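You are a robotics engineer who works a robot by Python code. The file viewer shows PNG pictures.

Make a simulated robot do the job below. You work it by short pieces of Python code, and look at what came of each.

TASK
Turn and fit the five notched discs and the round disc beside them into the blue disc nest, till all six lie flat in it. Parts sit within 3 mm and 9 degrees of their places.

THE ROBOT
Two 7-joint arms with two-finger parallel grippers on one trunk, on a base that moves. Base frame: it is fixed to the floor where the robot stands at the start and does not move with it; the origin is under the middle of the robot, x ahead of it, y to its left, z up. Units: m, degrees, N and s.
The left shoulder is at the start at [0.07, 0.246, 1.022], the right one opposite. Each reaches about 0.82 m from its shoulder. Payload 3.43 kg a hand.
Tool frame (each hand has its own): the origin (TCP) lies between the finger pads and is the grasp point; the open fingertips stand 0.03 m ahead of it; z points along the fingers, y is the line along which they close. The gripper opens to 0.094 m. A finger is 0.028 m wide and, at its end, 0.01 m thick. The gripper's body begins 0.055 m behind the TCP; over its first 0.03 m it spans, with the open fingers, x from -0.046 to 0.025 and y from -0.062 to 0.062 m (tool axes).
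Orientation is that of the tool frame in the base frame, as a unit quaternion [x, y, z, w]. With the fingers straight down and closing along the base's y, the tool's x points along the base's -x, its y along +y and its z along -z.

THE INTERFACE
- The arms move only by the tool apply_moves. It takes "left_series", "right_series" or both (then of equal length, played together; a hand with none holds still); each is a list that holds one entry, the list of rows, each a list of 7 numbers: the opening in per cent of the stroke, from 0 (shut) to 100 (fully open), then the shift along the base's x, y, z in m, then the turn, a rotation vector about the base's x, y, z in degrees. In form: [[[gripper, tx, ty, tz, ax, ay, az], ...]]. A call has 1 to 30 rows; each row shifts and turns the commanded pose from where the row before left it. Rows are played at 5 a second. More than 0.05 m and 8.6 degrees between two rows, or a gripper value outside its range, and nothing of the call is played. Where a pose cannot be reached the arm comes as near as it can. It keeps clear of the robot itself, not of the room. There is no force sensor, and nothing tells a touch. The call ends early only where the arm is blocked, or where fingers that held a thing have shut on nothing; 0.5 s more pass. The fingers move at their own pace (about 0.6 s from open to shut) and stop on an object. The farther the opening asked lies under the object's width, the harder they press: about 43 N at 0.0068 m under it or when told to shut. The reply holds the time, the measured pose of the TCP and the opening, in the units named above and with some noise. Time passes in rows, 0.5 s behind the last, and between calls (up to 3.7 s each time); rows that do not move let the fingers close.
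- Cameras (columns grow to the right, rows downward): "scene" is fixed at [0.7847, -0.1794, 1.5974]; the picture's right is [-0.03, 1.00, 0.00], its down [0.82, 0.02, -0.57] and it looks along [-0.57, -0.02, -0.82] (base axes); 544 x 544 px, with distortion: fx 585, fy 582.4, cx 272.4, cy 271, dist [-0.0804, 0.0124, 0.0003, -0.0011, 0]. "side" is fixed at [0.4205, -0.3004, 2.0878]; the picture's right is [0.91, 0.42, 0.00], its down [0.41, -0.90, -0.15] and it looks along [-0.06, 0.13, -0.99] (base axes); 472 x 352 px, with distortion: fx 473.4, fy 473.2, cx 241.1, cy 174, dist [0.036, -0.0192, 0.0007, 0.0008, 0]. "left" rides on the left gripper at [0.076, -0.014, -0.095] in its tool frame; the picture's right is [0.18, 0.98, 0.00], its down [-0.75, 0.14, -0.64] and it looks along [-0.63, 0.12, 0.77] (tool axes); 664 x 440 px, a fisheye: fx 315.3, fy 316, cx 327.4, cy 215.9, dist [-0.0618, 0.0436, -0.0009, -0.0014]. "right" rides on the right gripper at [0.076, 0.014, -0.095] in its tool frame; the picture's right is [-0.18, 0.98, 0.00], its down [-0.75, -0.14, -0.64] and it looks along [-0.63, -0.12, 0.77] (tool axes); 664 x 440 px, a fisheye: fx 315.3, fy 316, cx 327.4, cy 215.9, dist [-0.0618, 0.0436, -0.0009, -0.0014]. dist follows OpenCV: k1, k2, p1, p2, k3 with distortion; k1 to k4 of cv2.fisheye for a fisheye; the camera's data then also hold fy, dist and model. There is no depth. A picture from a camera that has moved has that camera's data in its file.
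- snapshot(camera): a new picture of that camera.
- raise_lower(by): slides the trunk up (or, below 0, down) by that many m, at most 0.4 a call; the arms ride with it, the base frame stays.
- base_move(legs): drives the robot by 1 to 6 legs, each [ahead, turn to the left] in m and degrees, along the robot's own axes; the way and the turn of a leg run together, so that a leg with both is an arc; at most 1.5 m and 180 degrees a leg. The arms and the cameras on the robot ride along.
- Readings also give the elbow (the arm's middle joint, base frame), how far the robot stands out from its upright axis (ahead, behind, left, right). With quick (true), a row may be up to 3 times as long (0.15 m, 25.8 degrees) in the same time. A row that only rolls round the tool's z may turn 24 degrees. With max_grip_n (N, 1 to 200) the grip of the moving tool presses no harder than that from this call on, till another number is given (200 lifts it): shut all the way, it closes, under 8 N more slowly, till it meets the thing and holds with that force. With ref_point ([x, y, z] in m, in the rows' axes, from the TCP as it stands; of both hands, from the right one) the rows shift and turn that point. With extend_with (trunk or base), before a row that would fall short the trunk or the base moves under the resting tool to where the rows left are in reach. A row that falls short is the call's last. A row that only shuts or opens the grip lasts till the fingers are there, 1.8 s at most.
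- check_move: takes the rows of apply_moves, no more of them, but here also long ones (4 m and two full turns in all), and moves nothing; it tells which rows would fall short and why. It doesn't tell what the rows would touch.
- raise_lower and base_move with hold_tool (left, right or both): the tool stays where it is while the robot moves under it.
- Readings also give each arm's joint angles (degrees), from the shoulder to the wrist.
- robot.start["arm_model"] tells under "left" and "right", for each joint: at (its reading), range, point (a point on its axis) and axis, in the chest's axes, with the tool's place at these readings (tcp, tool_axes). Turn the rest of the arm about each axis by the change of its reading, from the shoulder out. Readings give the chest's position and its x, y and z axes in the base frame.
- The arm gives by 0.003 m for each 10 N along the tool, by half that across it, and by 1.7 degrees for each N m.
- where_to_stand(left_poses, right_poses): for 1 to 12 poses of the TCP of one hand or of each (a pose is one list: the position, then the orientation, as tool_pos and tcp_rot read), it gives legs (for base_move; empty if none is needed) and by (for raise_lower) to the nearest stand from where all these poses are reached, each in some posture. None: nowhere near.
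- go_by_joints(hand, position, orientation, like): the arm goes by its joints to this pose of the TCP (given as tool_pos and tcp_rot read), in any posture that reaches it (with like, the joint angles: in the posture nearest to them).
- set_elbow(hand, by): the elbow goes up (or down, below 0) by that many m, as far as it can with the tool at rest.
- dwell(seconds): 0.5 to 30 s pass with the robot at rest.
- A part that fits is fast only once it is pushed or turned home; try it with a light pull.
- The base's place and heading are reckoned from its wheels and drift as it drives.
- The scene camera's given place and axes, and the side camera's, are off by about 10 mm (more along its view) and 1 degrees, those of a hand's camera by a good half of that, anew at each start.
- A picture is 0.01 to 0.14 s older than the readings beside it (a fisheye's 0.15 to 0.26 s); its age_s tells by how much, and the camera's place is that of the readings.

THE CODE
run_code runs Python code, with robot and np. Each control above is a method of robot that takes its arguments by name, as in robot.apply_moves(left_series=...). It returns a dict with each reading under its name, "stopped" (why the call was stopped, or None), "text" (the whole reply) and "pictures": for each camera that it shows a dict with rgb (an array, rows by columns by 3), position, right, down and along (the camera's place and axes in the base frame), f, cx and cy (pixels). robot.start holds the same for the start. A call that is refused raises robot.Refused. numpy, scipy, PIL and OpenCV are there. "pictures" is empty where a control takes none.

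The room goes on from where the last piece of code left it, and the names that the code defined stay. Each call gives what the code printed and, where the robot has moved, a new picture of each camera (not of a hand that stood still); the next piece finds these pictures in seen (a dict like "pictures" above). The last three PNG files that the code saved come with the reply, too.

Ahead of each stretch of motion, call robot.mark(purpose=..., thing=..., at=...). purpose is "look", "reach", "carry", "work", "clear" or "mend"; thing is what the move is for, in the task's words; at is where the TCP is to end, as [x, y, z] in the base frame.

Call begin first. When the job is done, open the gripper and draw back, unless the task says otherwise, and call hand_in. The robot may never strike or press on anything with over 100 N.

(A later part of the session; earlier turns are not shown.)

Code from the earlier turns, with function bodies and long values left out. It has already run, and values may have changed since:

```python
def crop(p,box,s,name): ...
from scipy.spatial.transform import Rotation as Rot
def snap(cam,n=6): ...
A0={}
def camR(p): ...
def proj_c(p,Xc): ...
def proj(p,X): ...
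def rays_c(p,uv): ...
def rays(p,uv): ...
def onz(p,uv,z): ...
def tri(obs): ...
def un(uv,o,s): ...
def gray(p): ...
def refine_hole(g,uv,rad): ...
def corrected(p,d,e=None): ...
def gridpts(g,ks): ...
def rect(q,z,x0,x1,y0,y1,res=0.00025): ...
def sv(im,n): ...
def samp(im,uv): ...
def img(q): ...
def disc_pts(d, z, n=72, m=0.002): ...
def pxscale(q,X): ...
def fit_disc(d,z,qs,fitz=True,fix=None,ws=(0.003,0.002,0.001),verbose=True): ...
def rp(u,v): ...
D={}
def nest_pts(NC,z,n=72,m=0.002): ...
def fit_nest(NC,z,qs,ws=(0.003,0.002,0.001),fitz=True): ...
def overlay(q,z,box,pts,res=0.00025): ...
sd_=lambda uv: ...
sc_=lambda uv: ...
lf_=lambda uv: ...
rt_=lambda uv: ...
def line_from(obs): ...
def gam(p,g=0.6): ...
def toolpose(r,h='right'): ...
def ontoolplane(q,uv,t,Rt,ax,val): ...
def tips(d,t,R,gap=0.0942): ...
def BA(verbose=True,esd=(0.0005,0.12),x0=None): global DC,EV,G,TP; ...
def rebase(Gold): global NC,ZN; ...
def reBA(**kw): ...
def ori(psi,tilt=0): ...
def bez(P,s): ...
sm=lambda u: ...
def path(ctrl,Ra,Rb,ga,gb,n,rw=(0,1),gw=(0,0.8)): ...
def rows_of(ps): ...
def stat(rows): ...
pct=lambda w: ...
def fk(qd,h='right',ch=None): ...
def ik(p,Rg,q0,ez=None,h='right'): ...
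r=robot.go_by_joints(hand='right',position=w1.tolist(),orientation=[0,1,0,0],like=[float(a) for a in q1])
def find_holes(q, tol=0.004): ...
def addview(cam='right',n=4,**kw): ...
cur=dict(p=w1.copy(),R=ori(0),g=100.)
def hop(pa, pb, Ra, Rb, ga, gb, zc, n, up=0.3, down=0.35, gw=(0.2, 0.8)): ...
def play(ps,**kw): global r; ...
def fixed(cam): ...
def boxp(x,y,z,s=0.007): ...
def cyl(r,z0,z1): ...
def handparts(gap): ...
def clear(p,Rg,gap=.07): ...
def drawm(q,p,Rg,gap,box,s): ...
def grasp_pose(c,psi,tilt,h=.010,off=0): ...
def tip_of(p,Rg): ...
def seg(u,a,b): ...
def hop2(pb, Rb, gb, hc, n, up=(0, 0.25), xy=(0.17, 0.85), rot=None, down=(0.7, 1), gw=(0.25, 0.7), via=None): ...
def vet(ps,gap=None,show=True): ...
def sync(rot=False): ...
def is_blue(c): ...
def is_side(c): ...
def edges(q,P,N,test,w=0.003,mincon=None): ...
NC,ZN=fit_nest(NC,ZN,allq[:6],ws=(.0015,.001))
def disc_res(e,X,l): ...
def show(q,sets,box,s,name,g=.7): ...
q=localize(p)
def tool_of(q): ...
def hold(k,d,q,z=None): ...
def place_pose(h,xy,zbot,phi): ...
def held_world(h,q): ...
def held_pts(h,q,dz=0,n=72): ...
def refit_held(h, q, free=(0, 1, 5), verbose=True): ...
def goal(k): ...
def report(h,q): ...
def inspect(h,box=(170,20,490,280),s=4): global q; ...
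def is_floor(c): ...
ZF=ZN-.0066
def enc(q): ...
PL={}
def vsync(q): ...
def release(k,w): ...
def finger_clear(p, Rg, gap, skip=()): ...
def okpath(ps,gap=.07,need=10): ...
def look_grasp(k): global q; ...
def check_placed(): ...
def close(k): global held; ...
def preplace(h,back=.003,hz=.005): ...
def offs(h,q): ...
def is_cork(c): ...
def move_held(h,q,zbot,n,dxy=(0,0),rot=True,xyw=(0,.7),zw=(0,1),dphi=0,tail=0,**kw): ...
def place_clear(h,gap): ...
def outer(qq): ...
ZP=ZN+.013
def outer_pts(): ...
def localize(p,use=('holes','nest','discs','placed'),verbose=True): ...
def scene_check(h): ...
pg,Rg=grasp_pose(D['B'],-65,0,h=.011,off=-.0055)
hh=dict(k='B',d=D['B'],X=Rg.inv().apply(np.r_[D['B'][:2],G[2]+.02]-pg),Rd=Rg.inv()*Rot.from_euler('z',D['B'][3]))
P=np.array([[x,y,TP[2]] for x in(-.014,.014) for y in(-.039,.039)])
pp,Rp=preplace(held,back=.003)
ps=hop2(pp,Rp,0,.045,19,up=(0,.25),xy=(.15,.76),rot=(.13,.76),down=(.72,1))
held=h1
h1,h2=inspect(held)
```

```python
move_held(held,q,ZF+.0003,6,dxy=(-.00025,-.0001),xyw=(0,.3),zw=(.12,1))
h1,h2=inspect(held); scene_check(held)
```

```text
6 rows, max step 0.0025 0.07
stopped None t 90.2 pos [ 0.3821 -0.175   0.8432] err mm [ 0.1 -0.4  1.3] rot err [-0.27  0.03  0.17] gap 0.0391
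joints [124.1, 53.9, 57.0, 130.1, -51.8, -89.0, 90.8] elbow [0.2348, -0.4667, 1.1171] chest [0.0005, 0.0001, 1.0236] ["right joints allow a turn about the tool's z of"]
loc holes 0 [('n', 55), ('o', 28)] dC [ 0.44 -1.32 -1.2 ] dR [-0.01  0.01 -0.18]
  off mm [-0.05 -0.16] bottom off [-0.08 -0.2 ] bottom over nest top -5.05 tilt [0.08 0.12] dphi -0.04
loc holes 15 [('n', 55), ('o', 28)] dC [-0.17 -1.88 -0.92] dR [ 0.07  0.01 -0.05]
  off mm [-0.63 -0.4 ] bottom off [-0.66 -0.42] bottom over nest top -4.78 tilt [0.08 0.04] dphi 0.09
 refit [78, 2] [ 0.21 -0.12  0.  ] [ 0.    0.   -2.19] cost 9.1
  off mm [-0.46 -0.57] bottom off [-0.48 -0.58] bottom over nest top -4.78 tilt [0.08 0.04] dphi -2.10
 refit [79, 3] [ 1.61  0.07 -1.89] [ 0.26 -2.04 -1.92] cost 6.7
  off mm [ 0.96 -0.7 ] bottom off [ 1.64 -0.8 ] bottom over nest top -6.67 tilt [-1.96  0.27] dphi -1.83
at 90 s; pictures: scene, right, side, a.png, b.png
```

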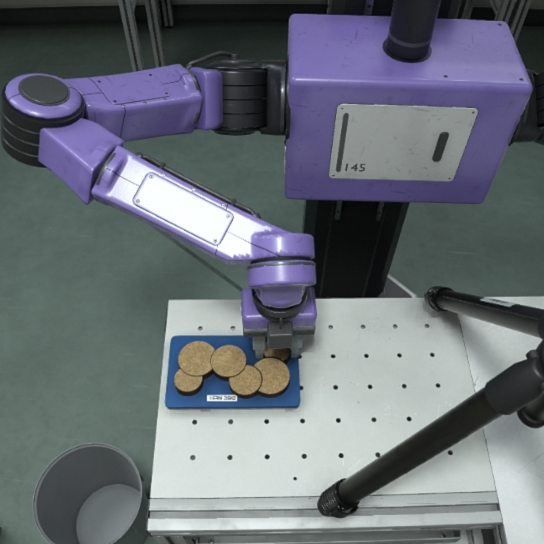

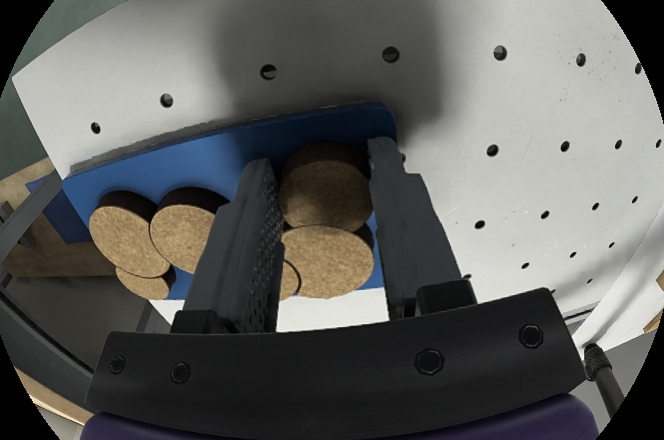

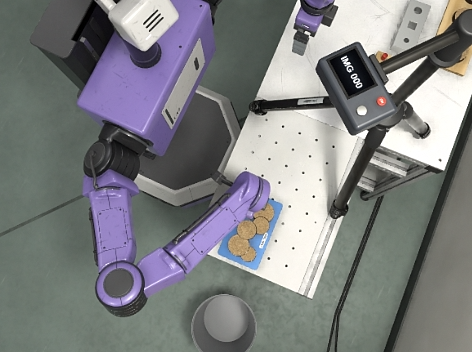

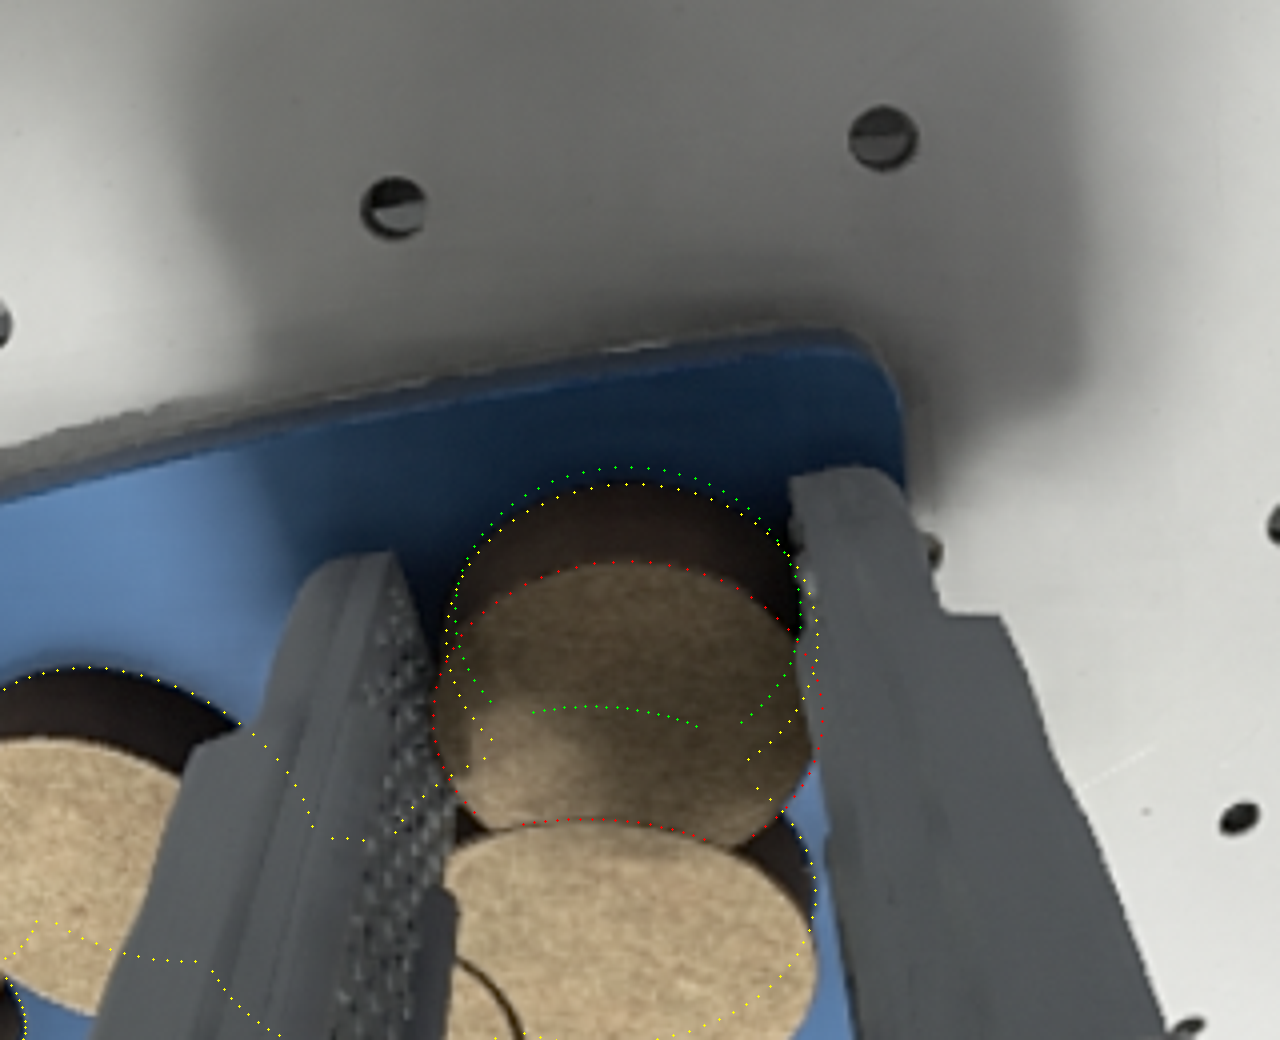

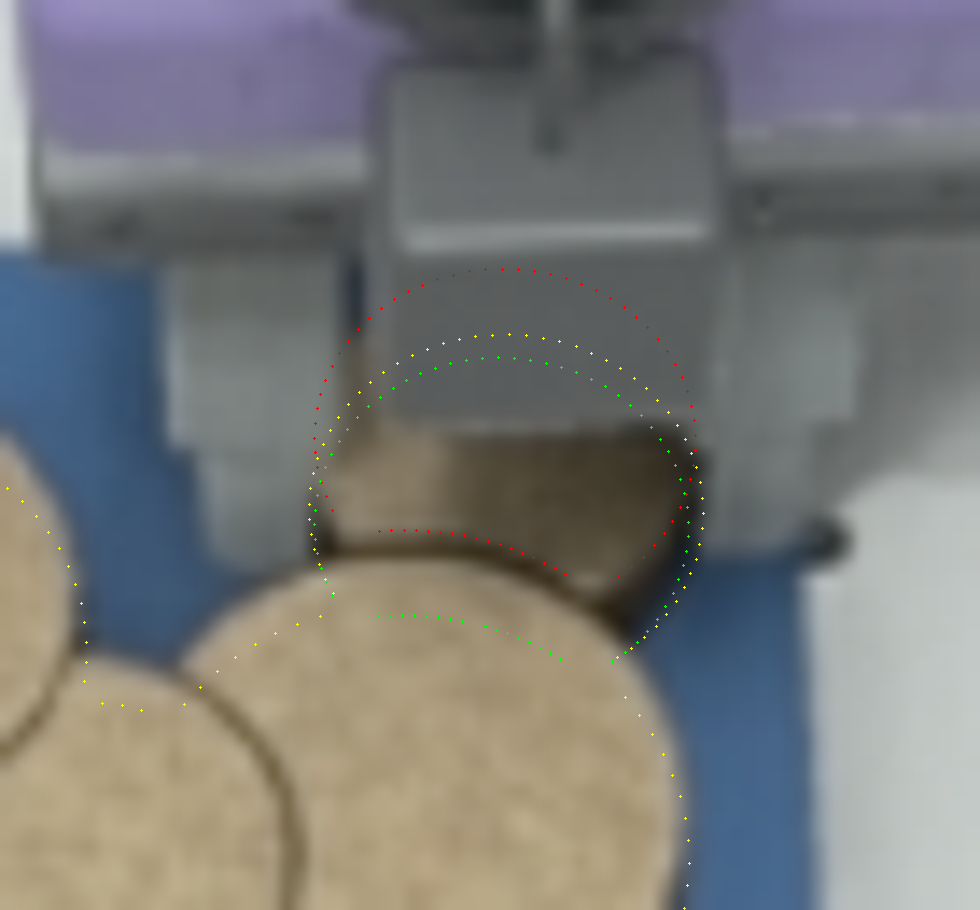

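```python
release('B',.051)
pe=np.array([.385,-.235,.96])
ps=path([cur['p'],cur['p']+[0,0,.05],cur['p']+[0,-.01,.1],pe],cur['R'],cur['R'],cur['g'],100,10,gw=(.4,.9))
if okpath(ps,.094):
    robot.mark(purpose='clear',thing='disc nest',at=pe.tolist()); play(ps)
p,_=snap('right',6); q=localize(p); qs_=fixed('scene'); qd_=fixed('side'); ql_=fixed('left')
FIN={}
for k in PL:
    d,z=fit_disc(PL[k],ZP,[q,qs_],fix=[2,4,5],ws=(.002,.001),verbose=False); xy,phi=goal(k); FIN[k]=d
    print(k,'off mm',((d[:2]-xy)*1000).round(2),'top over rim %.1f'%((z-ZN)*1000),'' if phi is None else 'turn %.1f'%((np.degrees(d[3]-phi)+180)%360-180))
print(outer(qs_))
crop(qs_,(155,322,315,422),8,'a.png')
u=proj(q,np.r_[.41,-.24,ZN])[0].astype(int); crop(gam(q,.8),(u[0]-160,max(0,u[1]-105),u[0]+160,u[1]+100),4,'b.png')
sv(np.hstack([A0['side']['rgb'],qd_['rgb'],np.abs(A0['side']['rgbf']-qd_['rgbf'])*3]),'c.png')
```

```text
1 rows, max step 0.0 0.0
stopped None t 90.8 pos [ 0.3821 -0.1752  0.843 ] err mm [ 0.4 -0.3 -0.4] rot err [ 0.34 -0.03  0.08] gap 0.0513
joints [124.0, 54.3, 57.0, 130.2, -51.9, -88.7, 90.5] elbow [0.236, -0.4663, 1.1148] chest [0.0005, 0.0, 1.0237] ["right joints allow a turn about the tool's z of"]
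tripod 163 every row is in reach
10 rows, max step 0.0205 0.0
stopped None t 93.2 pos [ 0.3839 -0.2352  0.9595] err mm [-1.1 -0.2 -0.5] rot err [ 0.23 -0.03  0.08] gap 0.0941
joints [140.8, 64.7, 59.1, 126.1, -28.3, -111.7, 88.1] elbow [0.1725, -0.4975, 1.1256] chest [-0.0009, -0.0008, 1.0237] ["right joints allow a turn about the tool's z of"]
loc holes 24 [('n', 101), ('o', 161)] dC [ 0.06 -0.89 -0.59] dR [ 0.12  0.02 -0.01]
R off mm [-0.42 -0.37] top over rim 13.1 
A off mm [-0.64 -0.15] top over rim 13.2 turn -1.5
C off mm [ 0.6  -0.67] top over rim 12.9 turn -0.5
E off mm [0.36 0.09] top over rim 12.9 turn 0.1
F off mm [-0.15  0.35] top over rim 12.9 turn 0.2
B off mm [-0.44 -0.53] top over rim 13.3 turn 0.6
{'+x': (36, 57.82, 1.2), '-x': (37, 55.19, -2.7), '+y': (36, 97.56, -1.9), '-y': (40, 91.95, 0.7)}
at 93 s; pictures: scene, right, side, a.png, b.png, c.png
```

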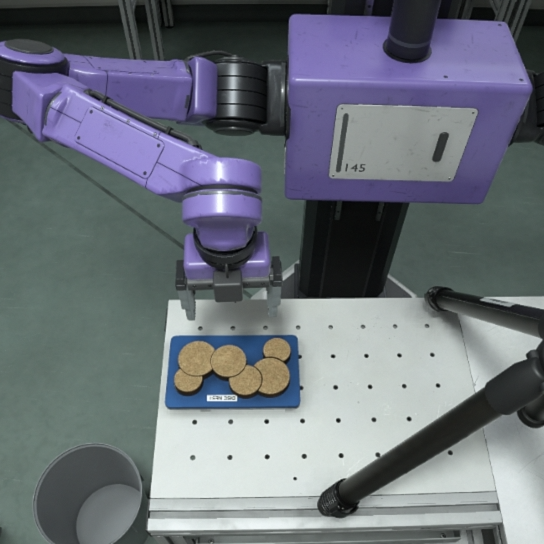

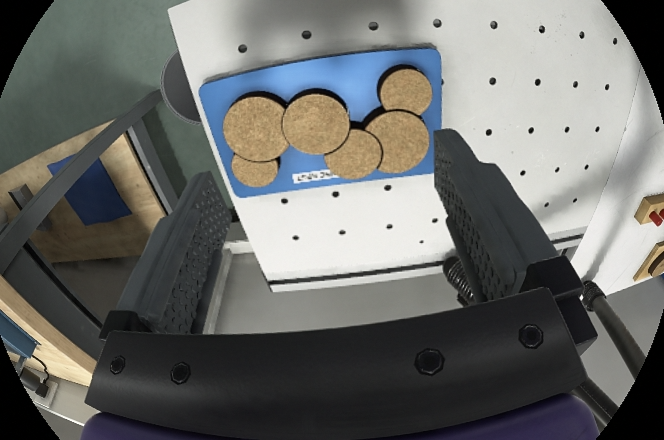

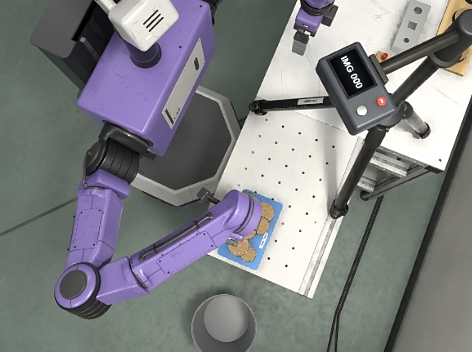

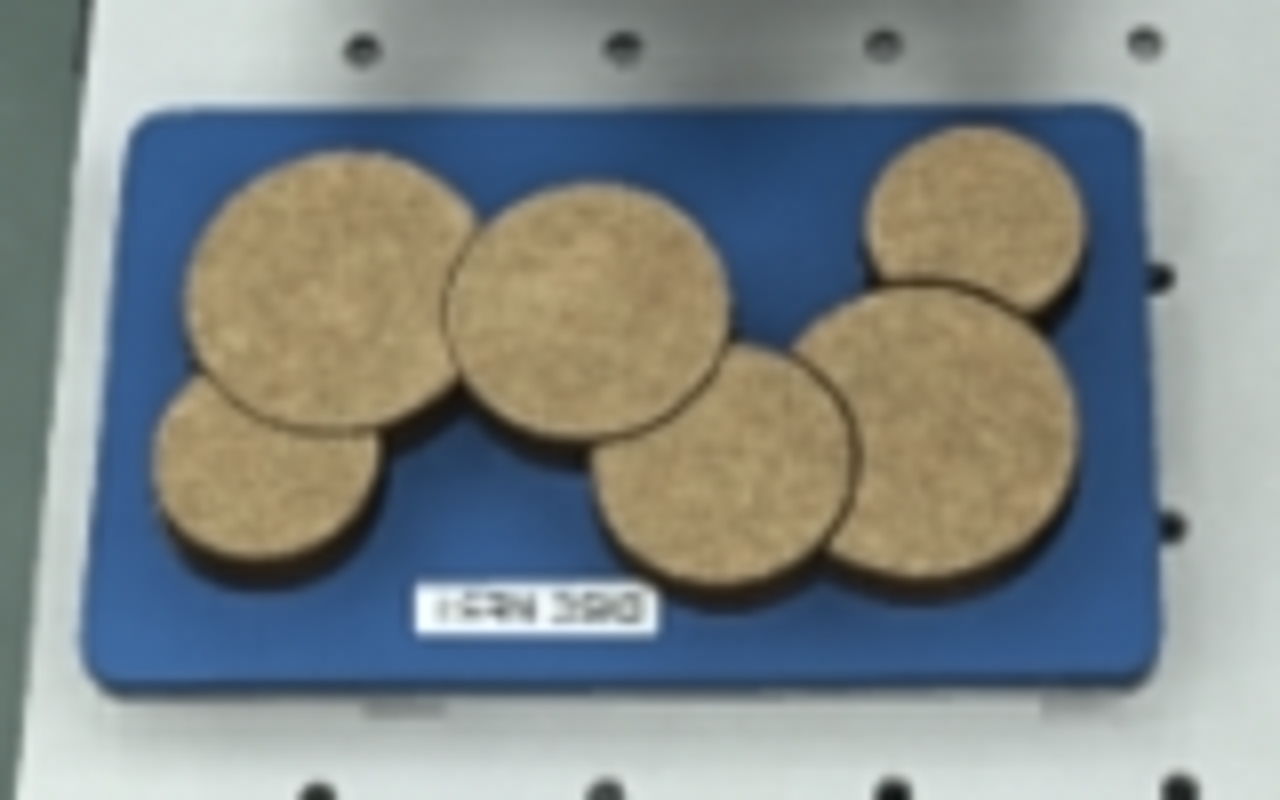

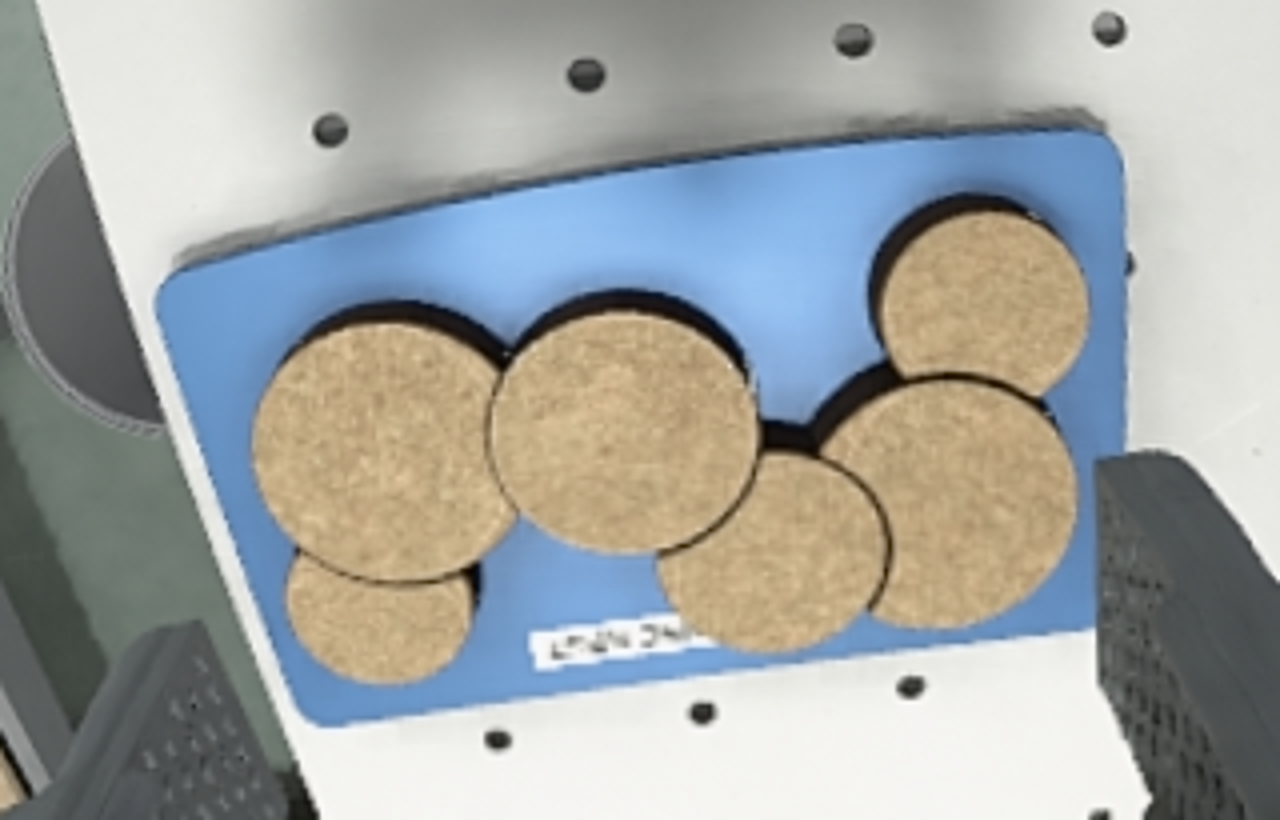

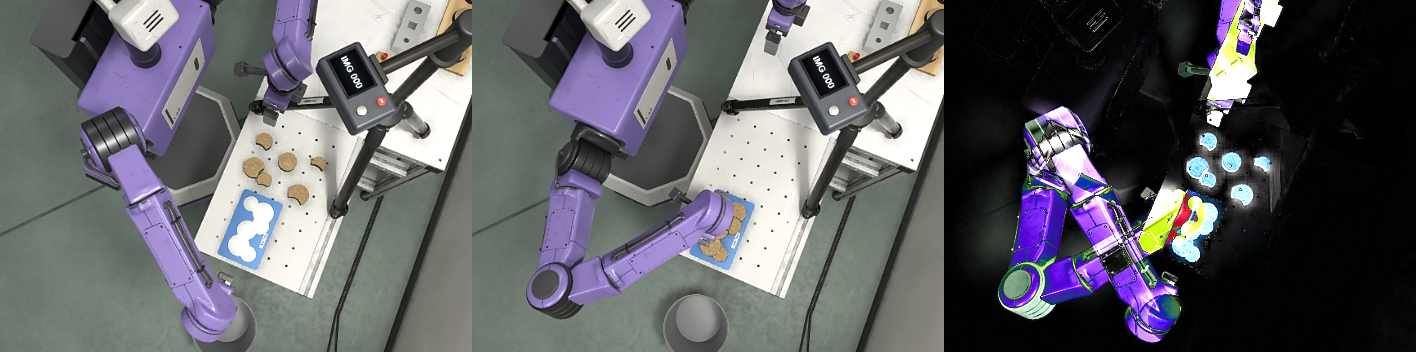

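Request:
hand_in()

```text
Handed in.
```

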